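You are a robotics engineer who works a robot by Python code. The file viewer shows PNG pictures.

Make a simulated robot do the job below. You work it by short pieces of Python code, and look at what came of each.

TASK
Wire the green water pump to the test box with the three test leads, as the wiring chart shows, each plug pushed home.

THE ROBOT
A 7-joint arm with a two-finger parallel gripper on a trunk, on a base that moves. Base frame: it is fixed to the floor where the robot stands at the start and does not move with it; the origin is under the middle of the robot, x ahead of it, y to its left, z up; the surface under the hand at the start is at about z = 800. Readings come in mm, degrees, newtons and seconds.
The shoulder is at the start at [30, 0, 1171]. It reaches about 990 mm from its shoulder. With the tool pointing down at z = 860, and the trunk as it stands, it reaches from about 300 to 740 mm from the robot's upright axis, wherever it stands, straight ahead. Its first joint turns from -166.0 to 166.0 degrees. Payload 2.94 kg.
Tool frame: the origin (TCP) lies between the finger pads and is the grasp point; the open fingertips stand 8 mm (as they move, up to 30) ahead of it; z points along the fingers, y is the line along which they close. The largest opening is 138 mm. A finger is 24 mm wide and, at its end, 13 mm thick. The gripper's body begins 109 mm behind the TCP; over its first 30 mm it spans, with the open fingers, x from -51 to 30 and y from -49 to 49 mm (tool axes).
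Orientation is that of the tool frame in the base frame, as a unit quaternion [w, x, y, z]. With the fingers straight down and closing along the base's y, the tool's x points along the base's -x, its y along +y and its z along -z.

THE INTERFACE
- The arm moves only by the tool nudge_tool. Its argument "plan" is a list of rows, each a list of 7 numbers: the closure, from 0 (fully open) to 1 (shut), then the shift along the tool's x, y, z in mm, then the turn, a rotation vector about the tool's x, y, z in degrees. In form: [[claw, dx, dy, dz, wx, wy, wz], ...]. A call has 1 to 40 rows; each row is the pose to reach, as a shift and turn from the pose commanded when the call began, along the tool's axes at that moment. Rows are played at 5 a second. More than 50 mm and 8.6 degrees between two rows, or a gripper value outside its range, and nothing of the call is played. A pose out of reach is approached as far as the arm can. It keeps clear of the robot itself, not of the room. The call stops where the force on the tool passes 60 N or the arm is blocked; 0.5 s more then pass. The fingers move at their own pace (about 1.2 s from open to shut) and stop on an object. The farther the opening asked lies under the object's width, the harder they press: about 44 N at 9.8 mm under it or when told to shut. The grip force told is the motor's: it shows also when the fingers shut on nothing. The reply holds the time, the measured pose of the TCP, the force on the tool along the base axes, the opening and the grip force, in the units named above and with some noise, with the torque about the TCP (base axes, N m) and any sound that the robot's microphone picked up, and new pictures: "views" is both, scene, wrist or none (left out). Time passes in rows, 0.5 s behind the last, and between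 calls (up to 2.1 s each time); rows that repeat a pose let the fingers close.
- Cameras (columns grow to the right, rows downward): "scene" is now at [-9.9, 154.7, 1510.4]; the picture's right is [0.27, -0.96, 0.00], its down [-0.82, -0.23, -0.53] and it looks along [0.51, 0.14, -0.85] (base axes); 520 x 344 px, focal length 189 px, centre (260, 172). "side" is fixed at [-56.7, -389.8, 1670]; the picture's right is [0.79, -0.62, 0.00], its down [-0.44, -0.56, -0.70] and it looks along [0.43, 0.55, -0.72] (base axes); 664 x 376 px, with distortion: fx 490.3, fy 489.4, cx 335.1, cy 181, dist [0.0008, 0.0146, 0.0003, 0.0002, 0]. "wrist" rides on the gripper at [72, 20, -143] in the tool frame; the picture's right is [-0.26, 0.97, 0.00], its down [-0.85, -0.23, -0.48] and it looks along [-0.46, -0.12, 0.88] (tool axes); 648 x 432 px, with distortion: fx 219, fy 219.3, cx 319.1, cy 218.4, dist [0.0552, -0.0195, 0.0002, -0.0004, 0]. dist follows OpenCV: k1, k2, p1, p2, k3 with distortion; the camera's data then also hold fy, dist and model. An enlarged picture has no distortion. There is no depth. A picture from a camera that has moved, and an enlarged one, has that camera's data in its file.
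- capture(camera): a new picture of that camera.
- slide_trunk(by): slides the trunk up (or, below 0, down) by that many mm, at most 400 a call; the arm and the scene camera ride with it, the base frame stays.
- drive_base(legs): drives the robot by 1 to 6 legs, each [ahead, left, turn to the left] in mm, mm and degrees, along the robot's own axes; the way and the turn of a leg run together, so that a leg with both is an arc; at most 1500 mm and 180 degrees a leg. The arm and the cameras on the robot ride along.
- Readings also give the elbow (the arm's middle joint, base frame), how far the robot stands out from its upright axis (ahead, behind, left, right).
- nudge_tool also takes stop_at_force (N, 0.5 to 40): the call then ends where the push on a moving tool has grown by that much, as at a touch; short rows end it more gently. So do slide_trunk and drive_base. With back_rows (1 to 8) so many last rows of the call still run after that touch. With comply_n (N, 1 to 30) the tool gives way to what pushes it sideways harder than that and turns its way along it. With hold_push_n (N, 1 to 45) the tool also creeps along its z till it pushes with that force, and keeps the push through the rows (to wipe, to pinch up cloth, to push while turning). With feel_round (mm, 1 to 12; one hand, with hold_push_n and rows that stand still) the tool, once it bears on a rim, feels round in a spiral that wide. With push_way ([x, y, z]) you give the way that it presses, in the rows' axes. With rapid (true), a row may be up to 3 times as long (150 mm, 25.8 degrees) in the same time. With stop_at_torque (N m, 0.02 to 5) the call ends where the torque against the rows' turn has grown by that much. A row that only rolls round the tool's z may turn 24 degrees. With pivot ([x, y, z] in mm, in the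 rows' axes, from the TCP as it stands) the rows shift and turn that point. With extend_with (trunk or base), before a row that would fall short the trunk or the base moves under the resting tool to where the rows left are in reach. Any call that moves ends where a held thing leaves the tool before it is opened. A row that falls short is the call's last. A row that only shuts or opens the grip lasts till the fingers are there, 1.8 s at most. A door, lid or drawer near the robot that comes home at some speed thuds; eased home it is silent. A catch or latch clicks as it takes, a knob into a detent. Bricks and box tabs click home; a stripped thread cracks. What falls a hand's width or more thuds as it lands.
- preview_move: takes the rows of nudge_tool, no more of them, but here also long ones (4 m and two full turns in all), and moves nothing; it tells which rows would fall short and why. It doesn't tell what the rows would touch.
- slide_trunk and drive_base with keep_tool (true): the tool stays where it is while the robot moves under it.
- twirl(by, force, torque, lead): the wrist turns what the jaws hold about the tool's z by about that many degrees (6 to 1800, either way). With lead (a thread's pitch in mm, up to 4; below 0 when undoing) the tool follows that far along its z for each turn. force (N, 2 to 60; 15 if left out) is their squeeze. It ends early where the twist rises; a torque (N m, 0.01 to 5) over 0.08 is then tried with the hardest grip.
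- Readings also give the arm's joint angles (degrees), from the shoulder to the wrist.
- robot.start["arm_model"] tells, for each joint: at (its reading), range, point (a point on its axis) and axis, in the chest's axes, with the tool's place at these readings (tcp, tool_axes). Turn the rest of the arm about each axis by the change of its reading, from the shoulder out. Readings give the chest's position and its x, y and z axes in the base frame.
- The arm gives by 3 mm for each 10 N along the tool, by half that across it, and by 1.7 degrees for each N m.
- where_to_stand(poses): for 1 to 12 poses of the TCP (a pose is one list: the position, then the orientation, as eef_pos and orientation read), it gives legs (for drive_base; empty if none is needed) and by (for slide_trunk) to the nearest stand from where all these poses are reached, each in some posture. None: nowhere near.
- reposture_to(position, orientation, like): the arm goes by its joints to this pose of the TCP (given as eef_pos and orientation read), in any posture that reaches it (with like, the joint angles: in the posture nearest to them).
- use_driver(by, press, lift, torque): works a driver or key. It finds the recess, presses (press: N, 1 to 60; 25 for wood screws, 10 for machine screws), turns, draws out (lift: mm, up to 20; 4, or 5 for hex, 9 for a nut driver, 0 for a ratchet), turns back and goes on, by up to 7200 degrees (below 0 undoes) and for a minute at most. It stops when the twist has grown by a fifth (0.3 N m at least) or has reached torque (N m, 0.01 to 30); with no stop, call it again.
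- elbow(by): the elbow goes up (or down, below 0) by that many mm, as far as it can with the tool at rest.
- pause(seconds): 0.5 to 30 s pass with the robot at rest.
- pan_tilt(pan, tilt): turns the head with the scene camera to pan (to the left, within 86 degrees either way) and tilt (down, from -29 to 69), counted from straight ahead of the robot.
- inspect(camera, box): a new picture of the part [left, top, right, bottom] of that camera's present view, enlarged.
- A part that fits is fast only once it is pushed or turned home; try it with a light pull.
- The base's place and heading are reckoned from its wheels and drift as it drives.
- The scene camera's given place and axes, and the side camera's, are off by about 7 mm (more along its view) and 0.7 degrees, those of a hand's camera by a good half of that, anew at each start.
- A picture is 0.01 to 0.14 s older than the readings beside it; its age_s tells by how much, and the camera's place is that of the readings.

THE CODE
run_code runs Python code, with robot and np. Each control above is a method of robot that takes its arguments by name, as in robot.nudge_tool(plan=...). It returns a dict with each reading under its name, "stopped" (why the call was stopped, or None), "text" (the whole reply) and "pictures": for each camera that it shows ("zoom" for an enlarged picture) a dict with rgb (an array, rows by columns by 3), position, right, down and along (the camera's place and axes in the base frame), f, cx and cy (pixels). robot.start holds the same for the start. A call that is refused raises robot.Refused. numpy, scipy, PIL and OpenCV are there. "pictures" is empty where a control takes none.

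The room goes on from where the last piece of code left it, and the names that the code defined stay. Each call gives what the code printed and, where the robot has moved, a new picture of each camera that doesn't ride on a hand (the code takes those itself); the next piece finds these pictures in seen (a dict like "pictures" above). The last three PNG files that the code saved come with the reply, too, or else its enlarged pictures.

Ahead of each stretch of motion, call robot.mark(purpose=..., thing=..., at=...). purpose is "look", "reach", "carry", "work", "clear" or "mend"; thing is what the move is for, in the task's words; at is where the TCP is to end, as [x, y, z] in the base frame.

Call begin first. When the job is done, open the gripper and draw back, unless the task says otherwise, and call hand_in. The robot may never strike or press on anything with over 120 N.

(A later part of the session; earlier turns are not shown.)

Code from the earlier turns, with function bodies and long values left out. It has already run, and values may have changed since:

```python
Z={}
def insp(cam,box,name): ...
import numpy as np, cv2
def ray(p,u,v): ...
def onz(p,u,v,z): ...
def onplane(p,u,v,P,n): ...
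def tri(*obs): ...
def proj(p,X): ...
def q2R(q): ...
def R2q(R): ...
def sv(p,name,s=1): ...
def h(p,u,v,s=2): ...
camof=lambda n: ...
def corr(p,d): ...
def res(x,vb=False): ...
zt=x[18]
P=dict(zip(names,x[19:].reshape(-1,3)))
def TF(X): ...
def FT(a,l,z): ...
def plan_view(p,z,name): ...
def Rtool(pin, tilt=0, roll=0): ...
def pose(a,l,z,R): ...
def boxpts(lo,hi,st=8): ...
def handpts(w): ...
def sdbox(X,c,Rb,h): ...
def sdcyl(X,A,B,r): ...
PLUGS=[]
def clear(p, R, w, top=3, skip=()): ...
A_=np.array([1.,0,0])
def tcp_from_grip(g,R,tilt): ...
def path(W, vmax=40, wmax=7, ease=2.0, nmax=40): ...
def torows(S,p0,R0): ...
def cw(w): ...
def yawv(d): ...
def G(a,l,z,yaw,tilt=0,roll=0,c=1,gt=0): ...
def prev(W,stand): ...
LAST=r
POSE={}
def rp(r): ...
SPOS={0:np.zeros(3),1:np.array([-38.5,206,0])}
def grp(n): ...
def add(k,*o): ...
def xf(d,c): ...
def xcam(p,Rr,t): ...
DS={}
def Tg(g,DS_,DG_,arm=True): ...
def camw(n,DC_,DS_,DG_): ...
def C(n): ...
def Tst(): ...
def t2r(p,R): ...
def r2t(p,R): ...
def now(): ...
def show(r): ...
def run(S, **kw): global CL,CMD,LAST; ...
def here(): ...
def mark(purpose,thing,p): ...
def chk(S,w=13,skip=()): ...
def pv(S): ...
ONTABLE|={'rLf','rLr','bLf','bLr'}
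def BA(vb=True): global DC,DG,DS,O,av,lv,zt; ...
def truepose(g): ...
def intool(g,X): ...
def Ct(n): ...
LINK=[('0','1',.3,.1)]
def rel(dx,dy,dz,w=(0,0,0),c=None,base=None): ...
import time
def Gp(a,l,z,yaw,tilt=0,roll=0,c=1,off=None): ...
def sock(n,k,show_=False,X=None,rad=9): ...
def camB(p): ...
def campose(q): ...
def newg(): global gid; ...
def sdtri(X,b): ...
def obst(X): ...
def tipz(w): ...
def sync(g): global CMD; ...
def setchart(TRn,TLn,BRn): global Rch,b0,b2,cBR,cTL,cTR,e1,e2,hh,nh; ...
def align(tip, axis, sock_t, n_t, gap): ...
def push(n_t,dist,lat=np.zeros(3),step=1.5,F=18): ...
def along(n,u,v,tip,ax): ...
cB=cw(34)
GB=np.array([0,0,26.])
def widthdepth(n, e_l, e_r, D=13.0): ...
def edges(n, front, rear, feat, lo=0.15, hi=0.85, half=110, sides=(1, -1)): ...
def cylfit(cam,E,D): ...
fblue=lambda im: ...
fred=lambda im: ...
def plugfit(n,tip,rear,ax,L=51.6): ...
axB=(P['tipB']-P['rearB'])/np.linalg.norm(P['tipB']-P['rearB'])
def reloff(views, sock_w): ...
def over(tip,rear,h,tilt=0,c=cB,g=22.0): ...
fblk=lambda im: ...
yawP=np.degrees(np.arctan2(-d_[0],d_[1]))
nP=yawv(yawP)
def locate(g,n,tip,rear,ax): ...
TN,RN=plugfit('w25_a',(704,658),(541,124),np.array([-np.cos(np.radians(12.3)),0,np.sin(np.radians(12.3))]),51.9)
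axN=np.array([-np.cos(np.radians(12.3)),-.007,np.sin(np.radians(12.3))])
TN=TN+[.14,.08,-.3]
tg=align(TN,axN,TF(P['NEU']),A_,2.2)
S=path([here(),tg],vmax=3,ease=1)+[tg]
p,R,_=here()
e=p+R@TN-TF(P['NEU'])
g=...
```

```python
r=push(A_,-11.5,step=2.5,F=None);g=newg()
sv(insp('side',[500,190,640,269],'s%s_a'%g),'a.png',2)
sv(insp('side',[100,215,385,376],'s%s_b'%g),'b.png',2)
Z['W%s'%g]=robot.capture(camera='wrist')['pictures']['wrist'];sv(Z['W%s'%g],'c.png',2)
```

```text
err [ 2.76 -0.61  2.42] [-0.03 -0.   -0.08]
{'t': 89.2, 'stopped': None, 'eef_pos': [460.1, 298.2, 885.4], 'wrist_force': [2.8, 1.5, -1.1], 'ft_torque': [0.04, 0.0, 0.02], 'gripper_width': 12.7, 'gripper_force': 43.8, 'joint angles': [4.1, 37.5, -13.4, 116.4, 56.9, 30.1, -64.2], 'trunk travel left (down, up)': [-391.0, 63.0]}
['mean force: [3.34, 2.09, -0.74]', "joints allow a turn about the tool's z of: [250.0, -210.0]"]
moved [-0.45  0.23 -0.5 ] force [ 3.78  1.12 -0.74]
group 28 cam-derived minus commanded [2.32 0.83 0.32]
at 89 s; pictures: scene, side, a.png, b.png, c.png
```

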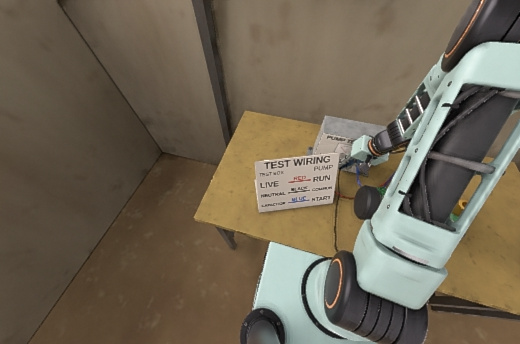

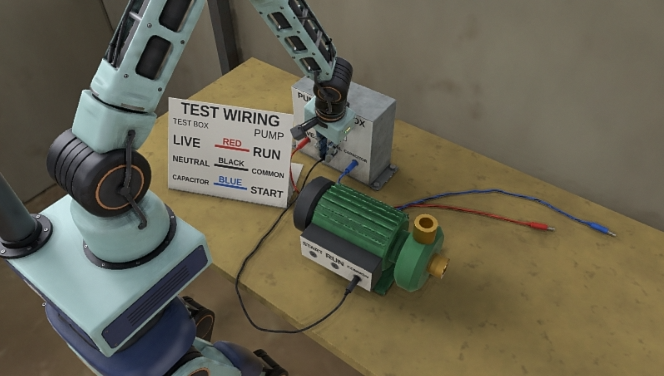

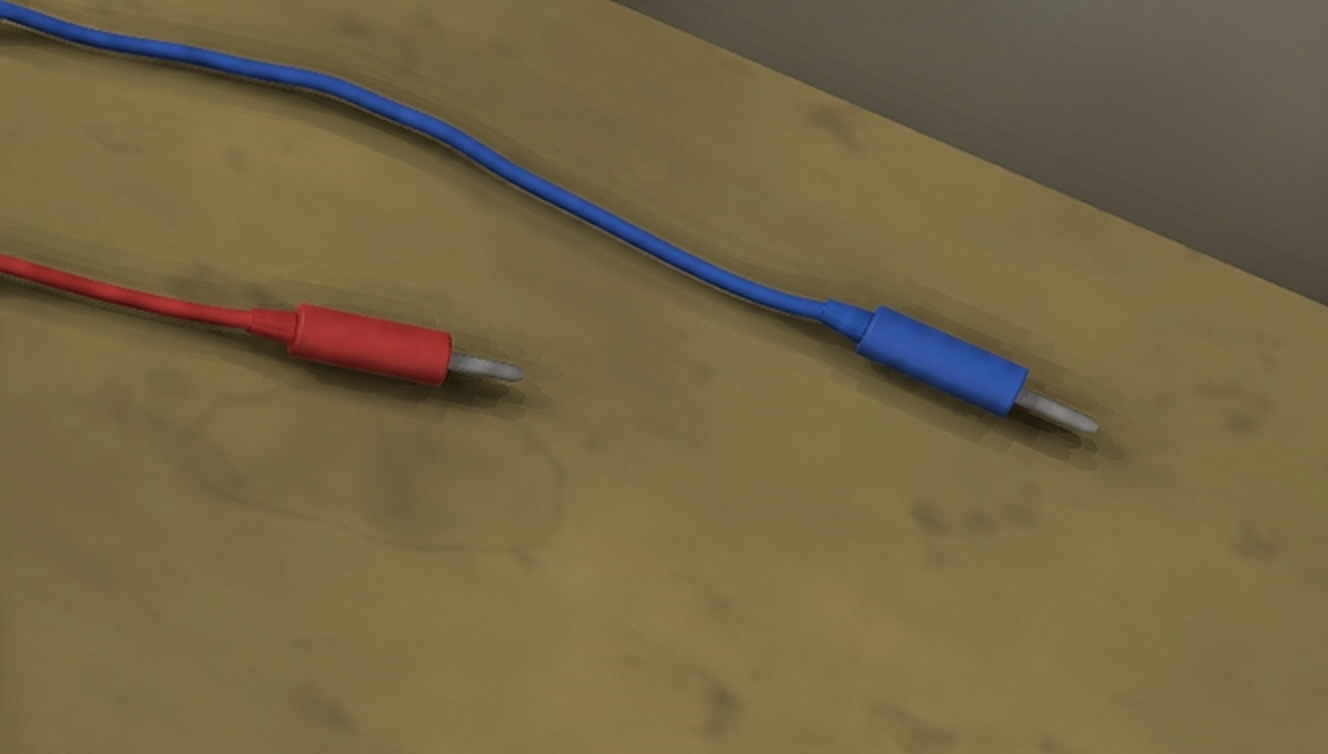

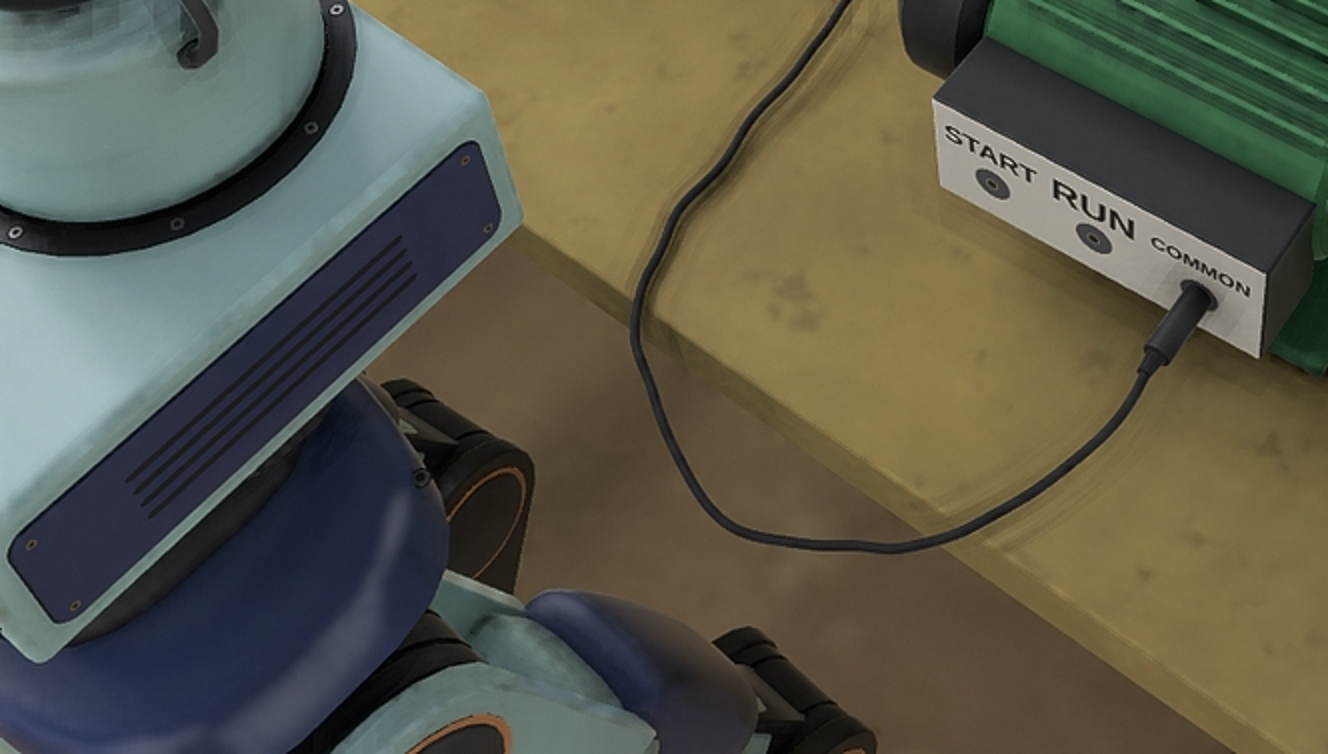

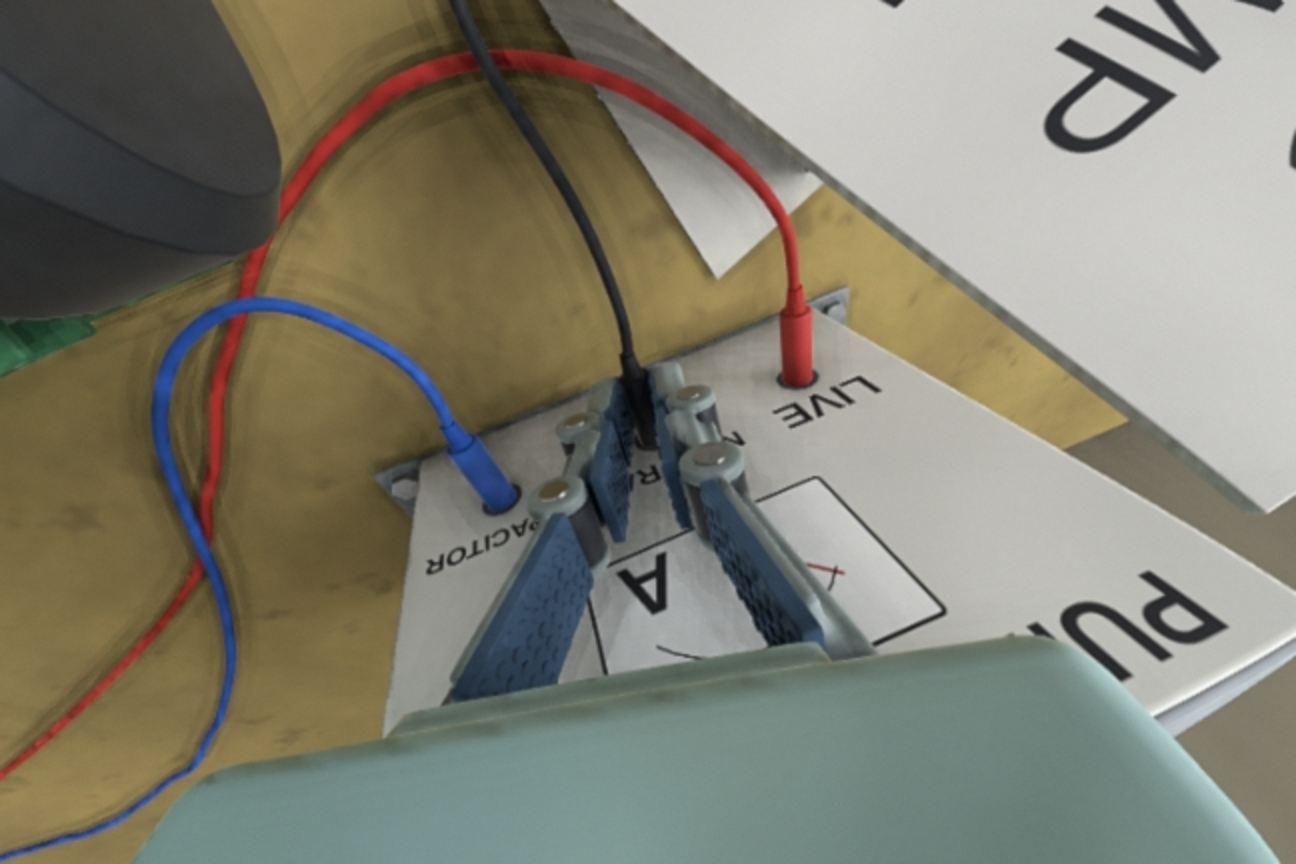

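```python
cs=C('s28_a');zp=zt+6.4
bt,br=TF(onz(cs,1098/2,428/2,zp)),TF(onz(cs,869/2,331/2,zp));rt,rr_=TF(onz(cs,524/2,374/2,zp)),TF(onz(cs,297/2,330/2,zp))
print('blue',bt,br,np.linalg.norm(bt-br),'red',rt,rr_,np.linalg.norm(rt-rr_))
cs=C('s28_b')
for z in(0,-20,-40): print('loop',z,[TF(onz(cs,u/2,v/2,zt+z))[:2].round() for u,v in((637,340),(690,480),(745,538),(900,549))])
print('robot',r2t(np.array(LAST['chest position']),np.array(LAST['chest axes']).T))
# preview from the planned stand
cp_,cR=r2t(np.array(LAST['chest position']),np.array(LAST['chest axes']).T)
stand2=np.array([-528,-430.]);sh=np.r_[cp_[:2]-stand2,0]
sS=TF(P['START'])-nP*8;sR=TF(P['RUN'])-nP*8;T10=np.array([-39.3,0,33.3]);T0_=np.array([-40,0,25.5])
Wb=[over(bt,br,52,10),over(bt,br,6.4,10),Gp(150,-530,90,-85,6,off=GB),Gp(60,-330,175,-68,3,off=GB),Gp(-70,-200,210,-45,2,off=GB),Gp(-200,-155,205,-20,4,-4,off=GB),Gp(-318,-150,140,0,8,-8,off=GB),Gp(*sS,yawP,10,-8,off=T10)]
Wr=[Gp(-290,-150,200,0,5,-5),Gp(-60,-330,220,-40),over(rt,rr_,52),over(rt,rr_,6.4),Gp(60,-350,150,-55,off=GB),Gp(-70,-235,210,-38,off=GB),Gp(-200,-205,205,-18,0,-4,off=GB),Gp(-316,-202,140,0,0,-8,off=GB),Gp(*sR,yawP,0,-8,off=T0_)]
h0=here();Wup=[rel(0,0,-60),Gp(-45,-50,260,-10,6,5)]
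pv(Wup+[(p+sh,R,c) for p,R,c in [Gp(100,-560,200,-70,8)]+Wb+Wr])
```

```text
blue [ 190.75 -637.93    6.4 ] [ 189.19 -586.45    6.4 ] 51.506391373319644 red [ 128.78 -524.71    6.4 ] [ 110.55 -476.79    6.4 ] 51.273208210465356
loop 0 [array([-394.,  -50.]), array([-430., -115.]), array([-436., -151.]), array([-402., -206.])]
loop -20 [array([-387.,  -39.]), array([-423., -106.]), array([-429., -143.]), array([-395., -198.])]
loop -40 [array([-379.,  -28.]), array([-417.,  -96.]), array([-423., -134.]), array([-388., -191.])]
robot (array([-532.06,   43.02,  372.12]), array([[ 1.,  0.,  0.],
       [-0.,  1., -0.],
       [-0.,  0.,  1.]]))
every row is in reach
at 89 s; pictures: scene, side
```

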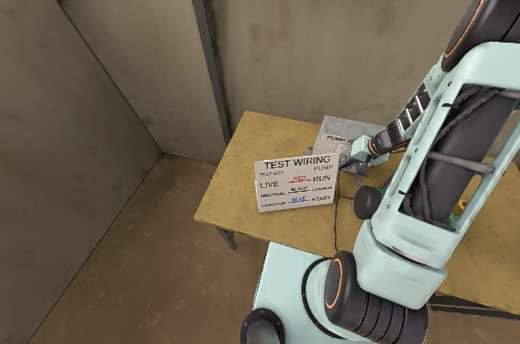

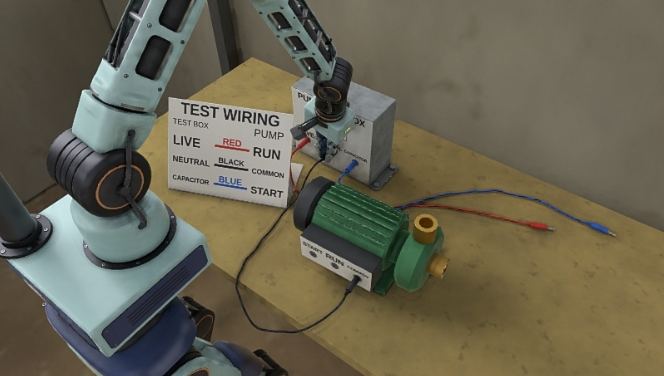

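```python
h0=here();p1=(h0[0]+A_*2.5,h0[1],cB)
W=[p1,rel(0,0,-70,base=p1),Gp(-52,-55,200,-6,10,10,c=cB),Gp(-40,-75,250,-22,8,3,c=cB)]
S=[(p1[0],p1[1],1.0),p1,p1]+path(W,vmax=32,wmax=7);chk(S[3:],34)
mark('clear','black test lead',W[-1][0]);r=run(S)
mark('reach','blue test lead',over(bt,br,6.4,10)[0])
r=robot.drive_base(legs=[[-45,-50,0],[0,-330,0],[48,-93,0]]);LAST=r;print(r['text'])
```

```text
10 rows; least clearance [((2.5, 'body', 'box'), 0), ((14.5, 'body', 'box'), 1), ((22.2, 'fing', 'box'), 2)]
err [1.25 0.84 3.66] [-0.49  0.13 -0.1 ]
{'t': 92.4, 'stopped': None, 'eef_pos': [464.6, 230.0, 1077.5], 'wrist_force': [0.2, 0.1, -0.4], 'ft_torque': [0.03, 0.01, 0.01], 'gripper_width': 33.6, 'gripper_force': 0.0, 'joint angles': [-16.5, 18.1, -37.4, 108.4, 16.9, 50.1, -6.8], 'trunk travel left (down, up)': [-391.0, 63.0]}
["joints allow a turn about the tool's z of: [210.0, -180.0]"]
t: 97.9
eef_pos: [601.4, -217.7, 1077.0]
orientation: [0.07, 0.049, 0.996, 0.019]
wrist_force: [1.0, 0.4, 0.0]
ft_torque: [0.0, 0.01, 0.01]
gripper_width: 33.6
gripper_force: 0.0
joint angles: [-16.5, 18.1, -37.3, 108.5, 17.0, 50.0, -7.0]
elbow: [253.7, -179.1, 1504.9]
trunk travel left (down, up): [-391.0, 62.0]
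robot x, y, heading: [96.6, -243.3, 16.3]
stands out: [526.0, 283.0, 283.0, 283.0]
chest position: [99.6, -243.3, 1171.3]
chest axes: [[0.96, 0.2801, -0.0001], [-0.2801, 0.96, 0.0002], [0.0001, -0.0001, 1.0]]
head pan, tilt: [15.6, 58.3]
at 98 s; pictures: scene, side
```

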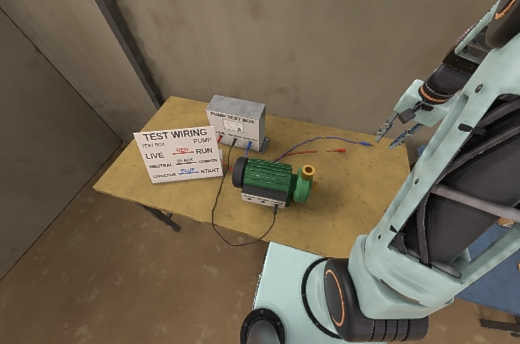

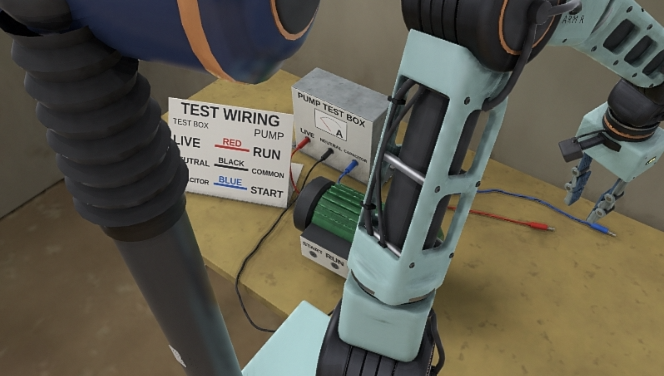

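```python
CUR_S=2;SPOS[2]=np.array([99.,-243.,0]);DS[2]=DS[1].copy()
CMD=rp(LAST);g=newg();CMD=POSE[g]
sv(insp('scene',[195,90,285,160],'c%s_a'%g),'a.png',2)
sv(insp('scene',[228,155,328,221],'c%s_b'%g),'b.png',2)
sv(insp('scene',[320,125,385,168],'c%s_c'%g),'c.png',2)
```

```text
group 29 cam-derived minus commanded [ 1.37  0.39 -1.19]
at 98 s; pictures: a.png, b.png, c.png
```

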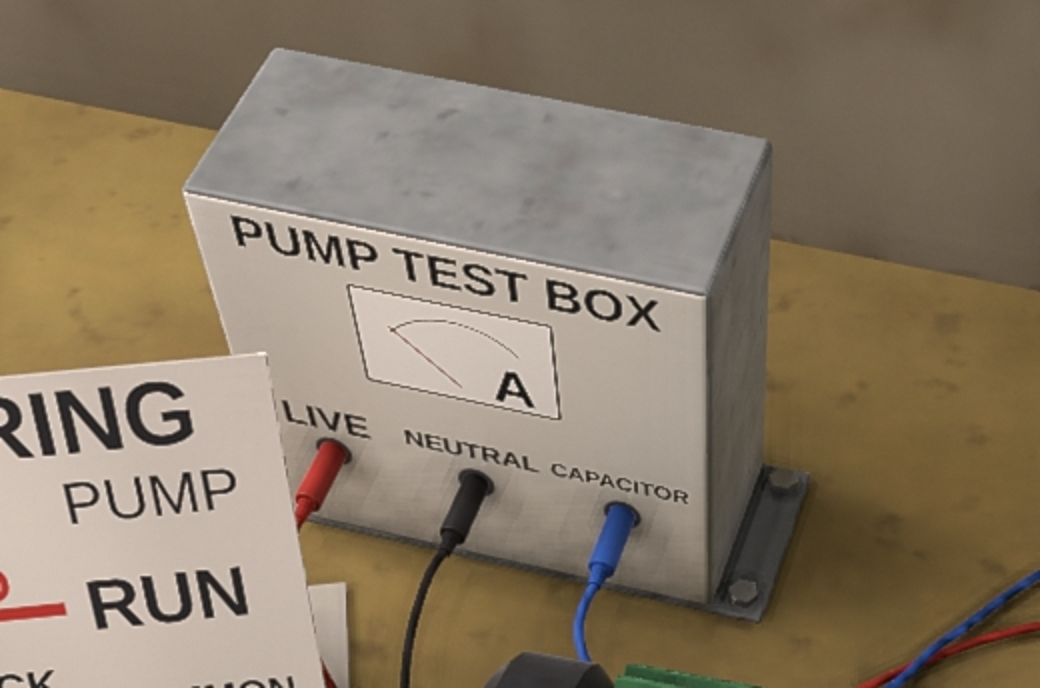

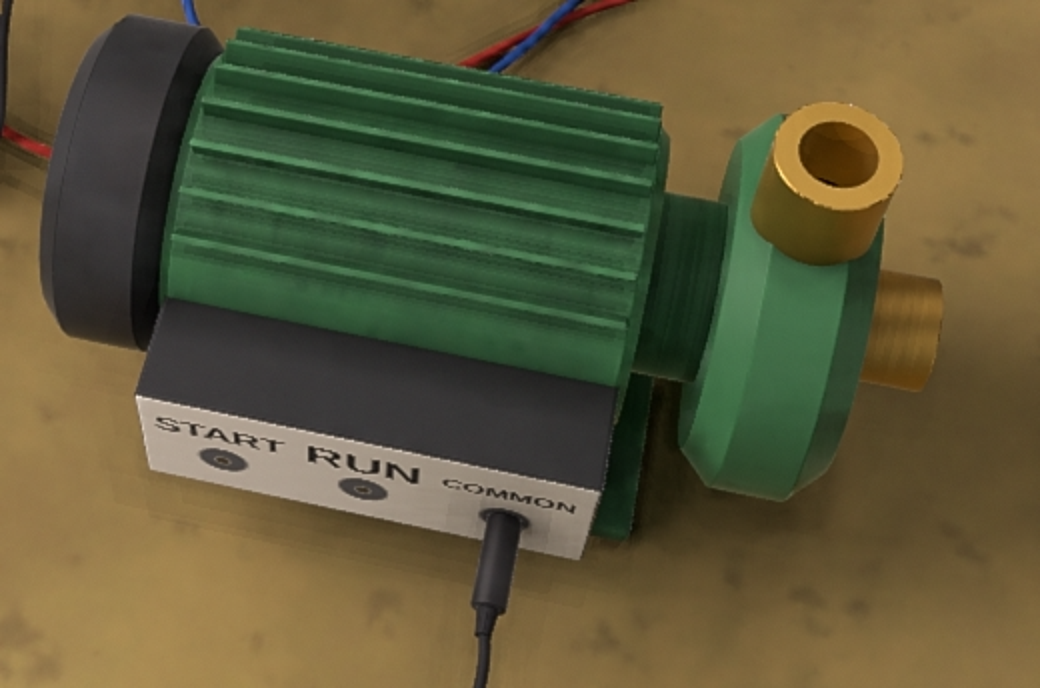

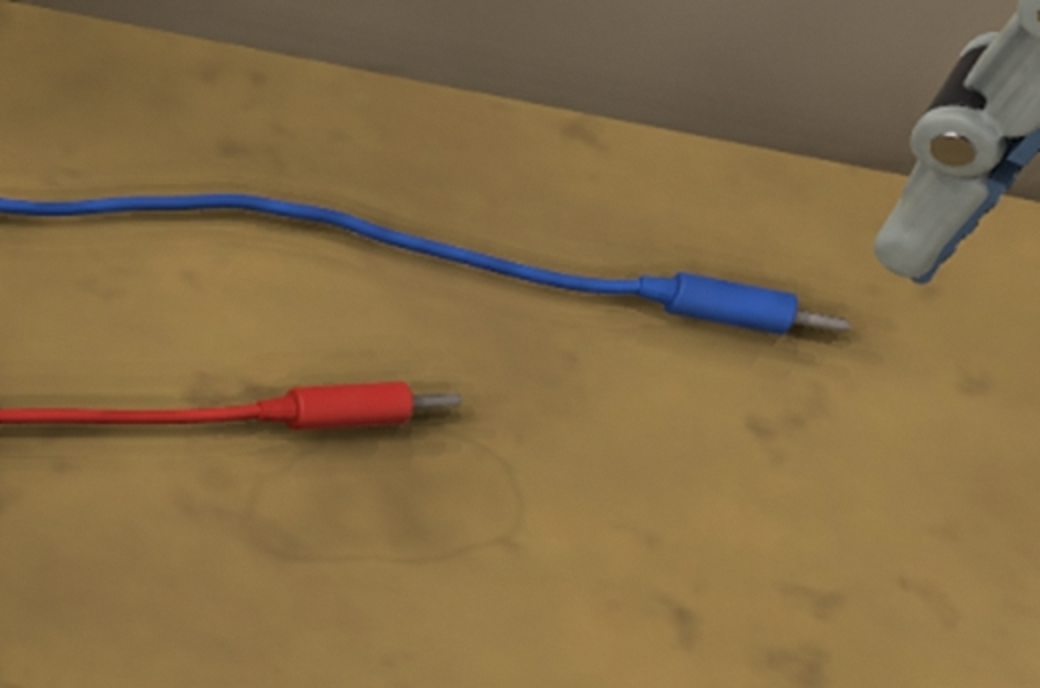

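```python
for k,n,u,v in(('metTL','a',348,285),('metBR','a',560,419),('metBL','a',368,378),('boxTL','a',185,191),('boxTR','a',707,295),('boxTRb','a',770,141),('bolt','a',743,591),
  ('START','b',224,460),('RUN','b',363,489),('pTL','b',136,396),('pTR','b',600,491),('pBR','b',580,559),('pBL','b',150,469),('port','b',839,155)): add(k,('c29_'+n,u,v,2))
add('b2t',('c29_c',851,326,2),('s28_a',1098,428,2));add('b2r',('c29_c',675,292,2),('s28_a',869,331,2));add('r2t',('c29_c',462,399,2),('s28_a',524,374,2));add('r2r',('c29_c',295,408,2),('s28_a',297,330,2))
for k,X in(('b2t',bt),('b2r',br),('r2t',rt),('r2r',rr_)): P[k]=FT(*X);ONTABLE.add(k)
t0=time.time();BA();print(time.time()-t0)
bt,br,rt,rr_=[TF(P[k]) for k in('b2t','b2r','r2t','r2r')];print(bt,br,rt,rr_)
print('robot',r2t(np.array(LAST['chest position']),np.array(LAST['chest axes']).T)[0],here()[0])
W=[here(),Gp(110,-570,175,-68,9,c=cB),over(bt,br,52,10)]
S=path(W,vmax=34,wmax=7.5);chk(S,34);pv(S+[over(bt,br,5,10)])
```

```text
boxBR c_box [-1.29 -0.01]
boxBR w1_a [-1.37  0.26]
metBR c1_box [-1.27 -0.16]
pTR s_pump [-0.93 -0.81]
pTL s_pump [-1.07  0.66]
tabBR c_hand [1.04 1.96]
tabBR W0 [1.09 0.69]
cost 40.5 zt 799.3 {'scene': array([-6.21, -4.35, -2.15,  0.59, -0.1 , -0.25]), 'side': array([ 1.41,  1.4 , -0.59, -0.12,  0.06,  0.38]), 'wrist': array([-1.59,  0.05,  0.72, -0.19,  0.04, -0.09])} {1: array([-0.49,  2.97,  0.17,  0.02, -0.01, -0.61]), 2: array([-9.52, -5.06, -0.11, -0.02,  0.  , -0.66])} yaw 15.57891328095897
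19 [ 0.48  0.43 -0.87 -0.02 -0.06  0.09]
25 [-0.12  0.76  0.23  0.11 -0.09 -0.06]
26 [ 0.44 -0.47 -0.21  0.1  -0.07 -0.06]
28 [0. 0. 0. 0. 0. 0.]
29 [0. 0. 0. 0. 0. 0.]
38.118712425231934
[ 190.02 -638.      6.51] [ 189.04 -586.42    6.49] [ 128.09 -524.77    6.5 ] [ 110.42 -476.78    6.49]
robot [-530.52 -432.26  371.86] [ -40.18 -548.06  276.34]
13 rows; least clearance [((47.0, 'fing', 'table'), 12), ((54.3, 'fing', 'table'), 11), ((75.9, 'fing', 'table'), 10)]
every row is in reach
at 98 s; pictures: scene, side
```

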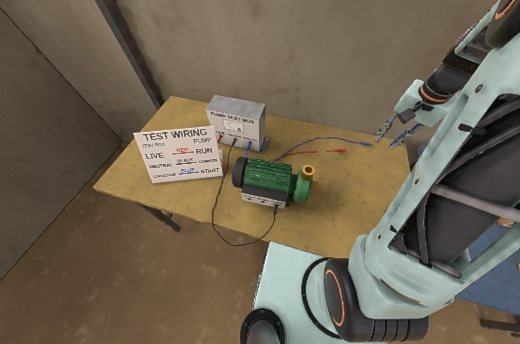

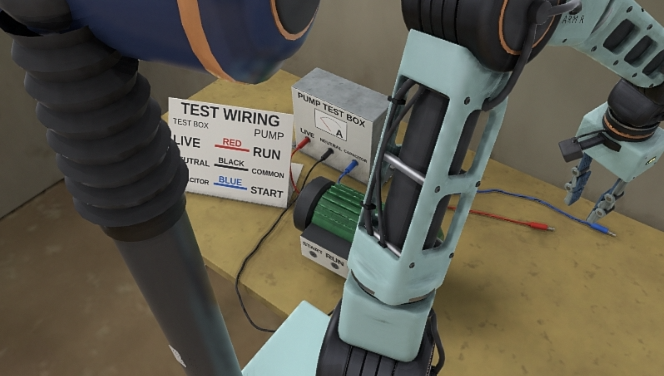

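```python
r=run(S);g=newg()
sv(insp('wrist',[262,155,382,235],'w%s_a'%g),'b.png',2)
```

```text
err [ 0.01 -0.78  2.41] [-0.04  0.05  0.05]
{'t': 101.0, 'stopped': None, 'eef_pos': [835.6, -197.2, 879.5], 'wrist_force': [-1.2, 0.0, 0.3], 'ft_torque': [0.04, -0.03, -0.03], 'gripper_width': 33.6, 'gripper_force': 0.0, 'joint angles': [-1.4, 79.4, -41.1, 33.6, 32.2, 71.6, 71.0], 'trunk travel left (down, up)': [-391.0, 62.0]}
["joints allow a turn about the tool's z of: [100.0, -250.0]"]
group 30 cam-derived minus commanded [0.63 0.39 1.3 ]
at 101 s; pictures: scene, side, b.png
```

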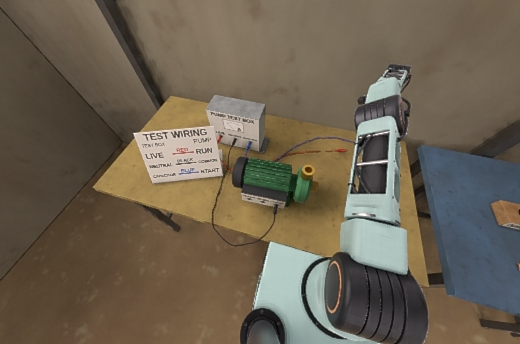

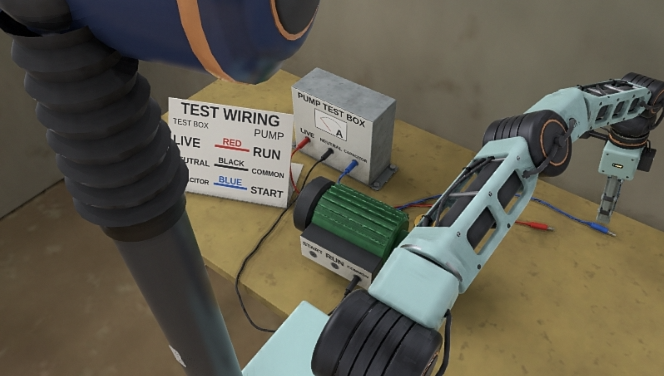

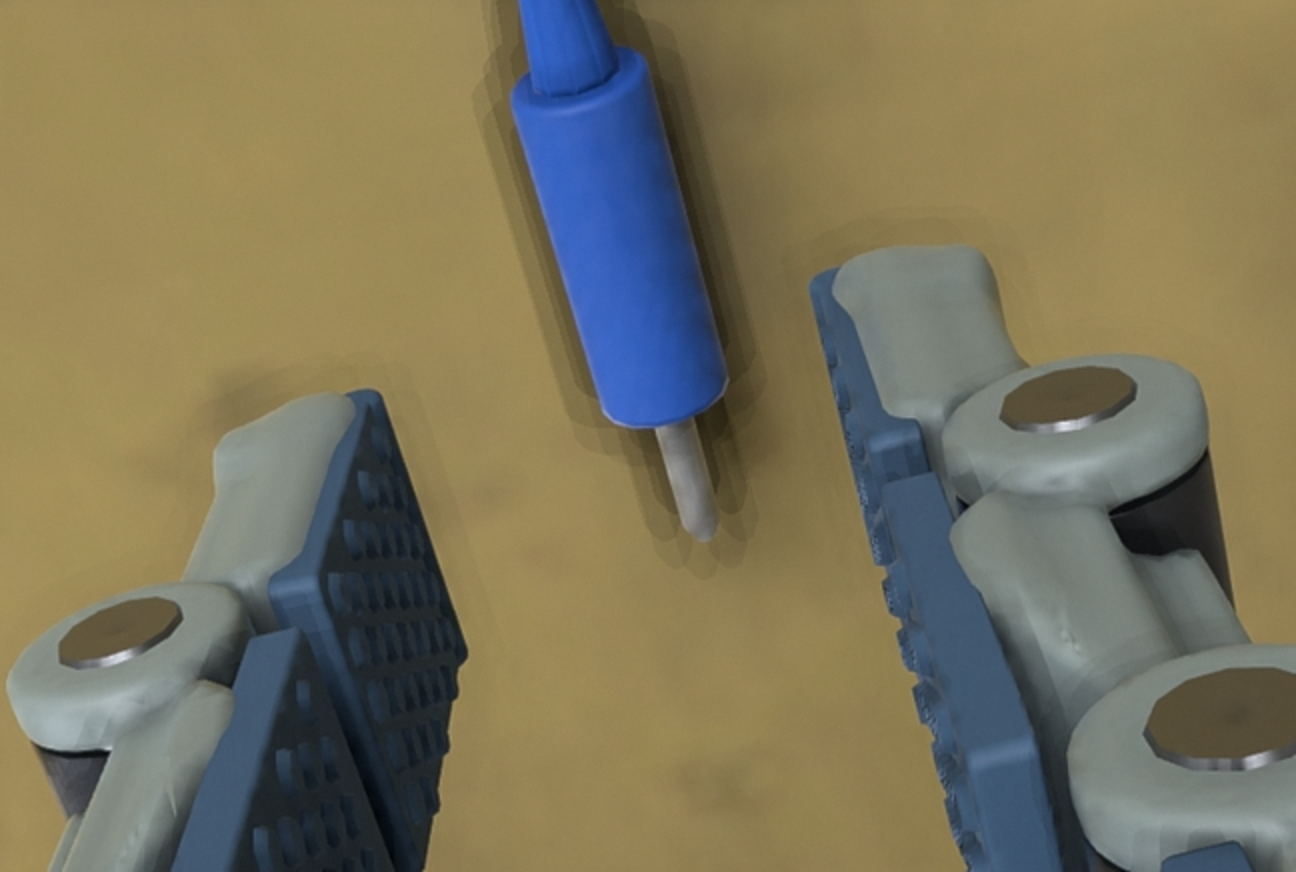

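```python
ax10=np.array([-np.cos(np.radians(10)),0,np.sin(np.radians(10))])
tp,rr=locate('30','w30_a',(706,541),(579,79),ax10)
d=(tp-rr)/np.linalg.norm(tp-rr);gp=tp-d*(18.3+22.5);print(gp,d)
print(cylfit(Ct('w30_a'),edges('w30_a',(665,395),(579,79),fblue),12.7))
if abs(gp[2]-72.5)<2.5:
    sync('30')
    end=rel(gp[0],gp[1],gp[2]-25.8,(0,0,.3))
    S=path([here(),rel(gp[0]*.6,gp[1]*.9,25,(0,0,.3)),end],vmax=14,ease=2)+[end,end[:2]+(1.0,)]
    r=run(S);g=newg()
    sv(insp('wrist',[272,178,380,250],'w%s_a'%g),'a.png',2)
    sv(insp('side',[550,190,660,252],'s%s_a'%g),'b.png',2)
```

```text
by length (array([-30.1 ,   0.16,  77.89]), array([20.91,  1.  , 68.96])) by table [array([-30.52,   0.09,  78.79]), array([20.69,  0.92, 69.89])] 51.98062400783879
[ 9.88  0.78 71.33] [-0.99 -0.02  0.17]
(array([ 4.91,  0.66, 71.78]), array([ 0.99,  0.01, -0.13]))
err [ 0.44 -2.19 -0.93] [-0.21  0.12 -0.09]
{'t': 103.2, 'stopped': None, 'eef_pos': [836.9, -196.1, 830.9], 'wrist_force': [0.5, -0.4, 1.1], 'ft_torque': [-0.01, 0.0, 0.0], 'gripper_width': 12.9, 'gripper_force': 42.7, 'joint angles': [-0.3, 84.5, -40.1, 30.1, 32.3, 69.4, 73.0], 'trunk travel left (down, up)': [-391.0, 62.0]}
['mean force: [0.09, 0.1, 0.13]', "joints allow a turn about the tool's z of: [100.0, -250.0]"]
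group 31 cam-derived minus commanded [-0.35  0.12 -2.38]
at 103 s; pictures: scene, side, a.png, b.png
```

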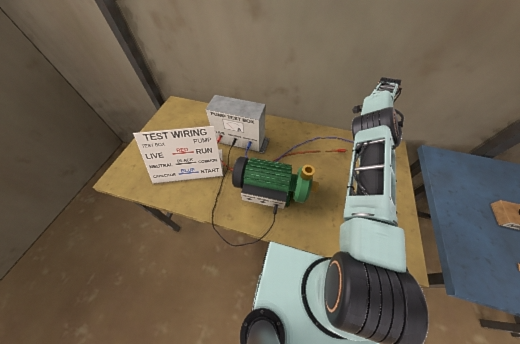

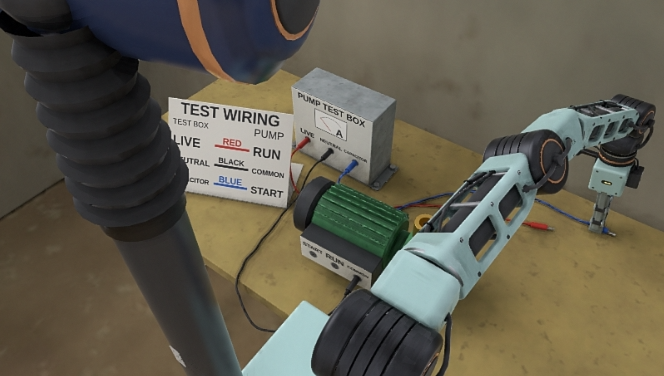

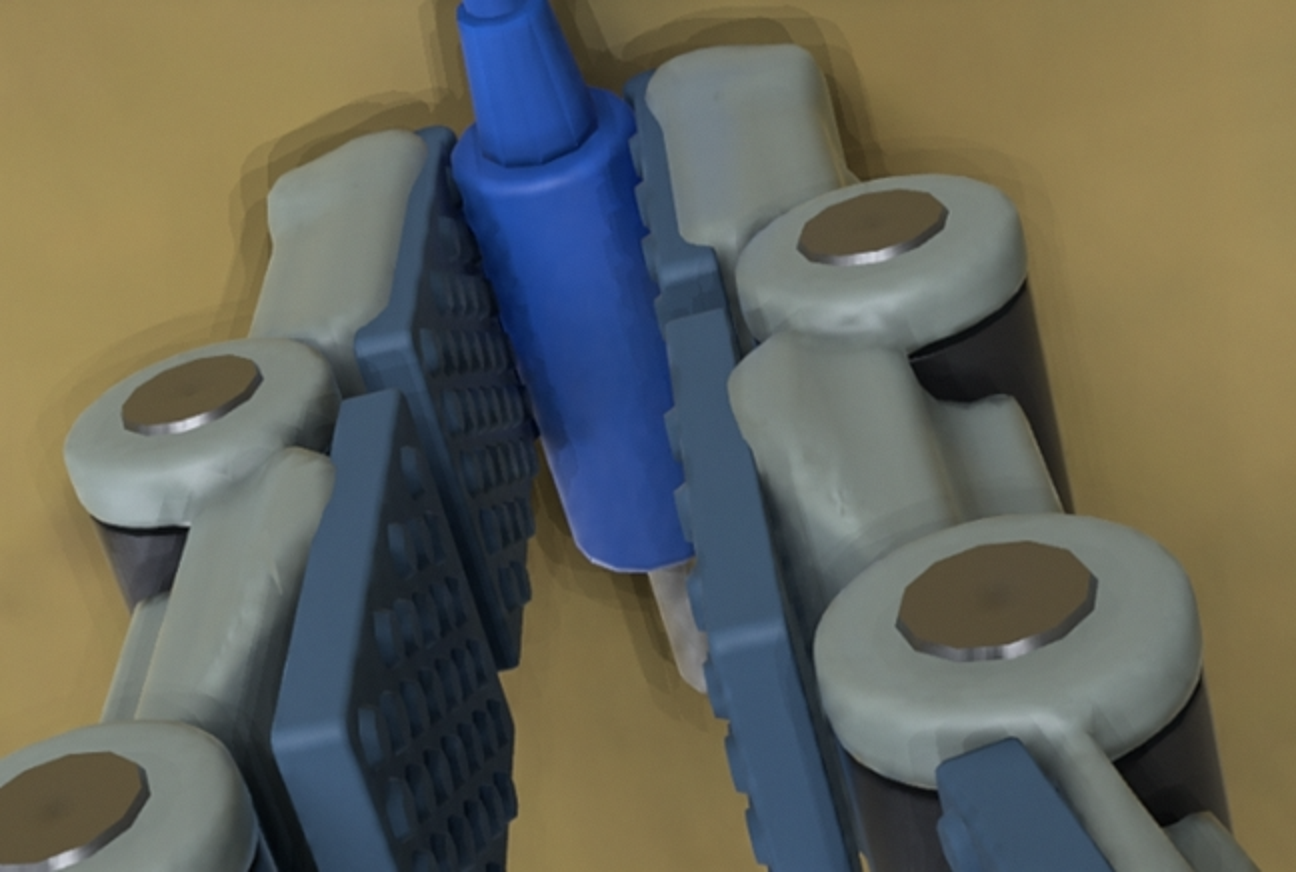

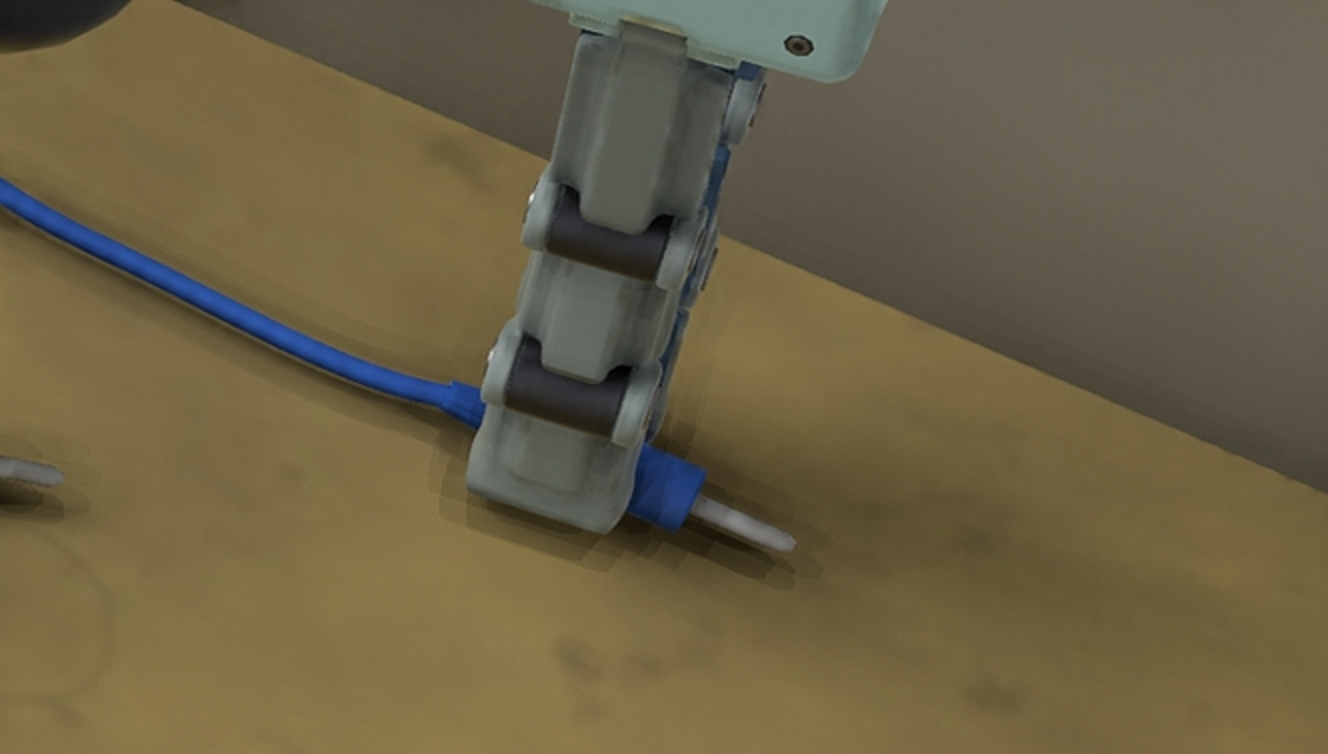

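```python
TB2,RB2=plugfit('w31_a',(712,690),(544,139),ax10,51.9);print(TB2,RB2)
d_=TF(P['START'])-TF(P['COM']);yawP=np.degrees(np.arctan2(-d_[0],d_[1]));nP=yawv(yawP)
sS=TF(P['START'])-nP*8.5
PLUGS.append((TF(P['COM'])-nP*44,TF(P['COM']),6.5));PLUGS.append(([-44,0,59.3],[0,0,59.3],6.5))
Wb=[here(),Gp(170,-555,75,-87,8,off=GB),Gp(75,-365,175,-70,4,off=GB),Gp(-65,-215,215,-46,2,off=GB),Gp(-215,-155,205,-18,4,-4,off=GB),Gp(-318,-150,140,0,8,-8,off=GB),Gp(*sS,yawP,10,-8,off=TB2)]
S=path(Wb[:5],vmax=32);chk(S[1:],skip=('table',));pv(S+Wb[5:])
mark('carry','blue test lead',Wb[-1][0]);r=run(S);g=newg();sv(Z['W'+g],'a.png',2)
```

```text
[-40.25  -0.11  31.65] [10.87  0.28 22.68]
23 rows; least clearance [((65.0, 'fing', 'pump'), 21), ((65.1, 'fing', 'pump'), 22), ((66.4, 'fing', 'pump'), 20)]
every row is in reach
err [ 0.56 -1.36 -0.25] [-0.08  0.27 -0.11]
{'t': 108.5, 'stopped': None, 'eef_pos': [323.8, 111.7, 1030.2], 'wrist_force': [0.8, 0.3, -0.2], 'ft_torque': [-0.03, -0.04, 0.02], 'gripper_width': 12.9, 'gripper_force': 43.8, 'joint angles': [-78.6, 17.9, -35.4, 117.4, 6.5, 50.0, 58.0], 'trunk travel left (down, up)': [-391.0, 62.0]}
["joints allow a turn about the tool's z of: [140.0, -250.0]"]
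group 32 cam-derived minus commanded [ 0.98 -0.78 -2.69]
at 108 s; pictures: scene, side, a.png
```

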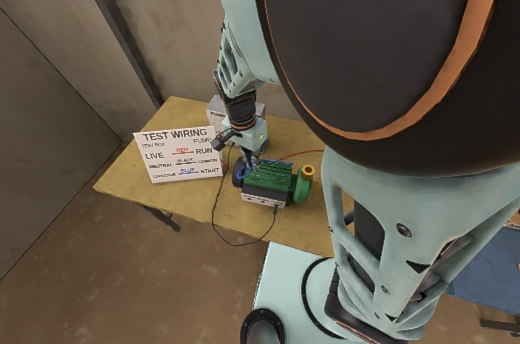

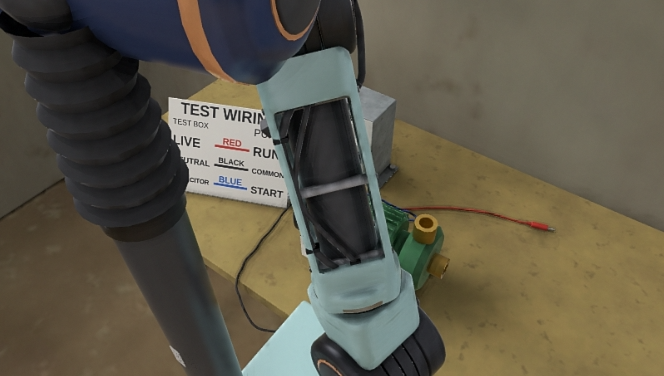

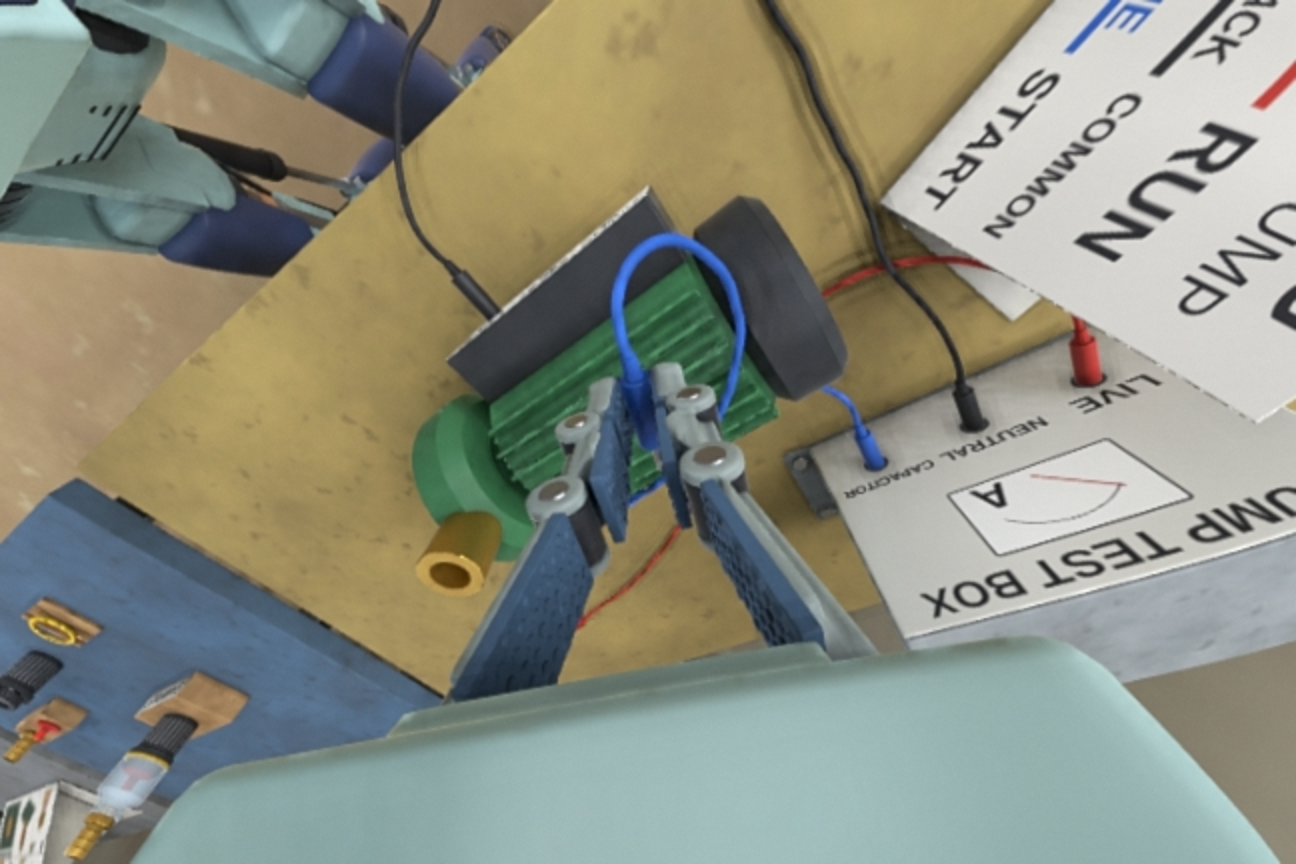

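```python
S=path([here(),Gp(-305,-150,165,-3,7,-7,off=GB),Gp(-322,-154,105,2,9,-8,off=GB),Wb[-1]],vmax=24);chk(S,skip=('table',));print([round((p+R@TB2)[0]) for p,R,c in S],[round((p+R@TB2)[2]) for p,R,c in S])
r=run(S);g=newg()
sv(Z['W'+g],'a.png',2)
sv(insp('wrist',[272,178,380,250],'w%s_a'%g),'b.png',2)
sv(insp('scene',[222,180,272,213],'c%s_a'%g),'c.png',2)
```

```text
11 rows; least clearance [((39.3, 'fing', 'pump'), 10), ((40.4, 'fing', 'pump'), 9), ((42.3, 'fing', 'pump'), 8)]
[-182, -199, -221, -242, -260, -272, -279, -281, -281, -279, -278] [202, 200, 194, 184, 170, 151, 129, 106, 82, 65, 59]
err [-0.55  0.54 -0.65] [-0.07  0.27 -0.17]
{'t': 112.1, 'stopped': None, 'eef_pos': [220.2, 84.2, 881.7], 'wrist_force': [-0.1, 0.2, -0.6], 'ft_torque': [-0.02, 0.03, -0.02], 'gripper_width': 12.9, 'gripper_force': 44.1, 'joint angles': [-68.6, 28.7, -1.1, 133.8, -30.5, 23.6, 92.7], 'trunk travel left (down, up)': [-391.0, 62.0]}
["joints allow a turn about the tool's z of: [140.0, -300.0]"]
group 33 cam-derived minus commanded [-1.22 -1.47 -2.85]
at 112 s; pictures: scene, side, a.png, b.png, c.png
```

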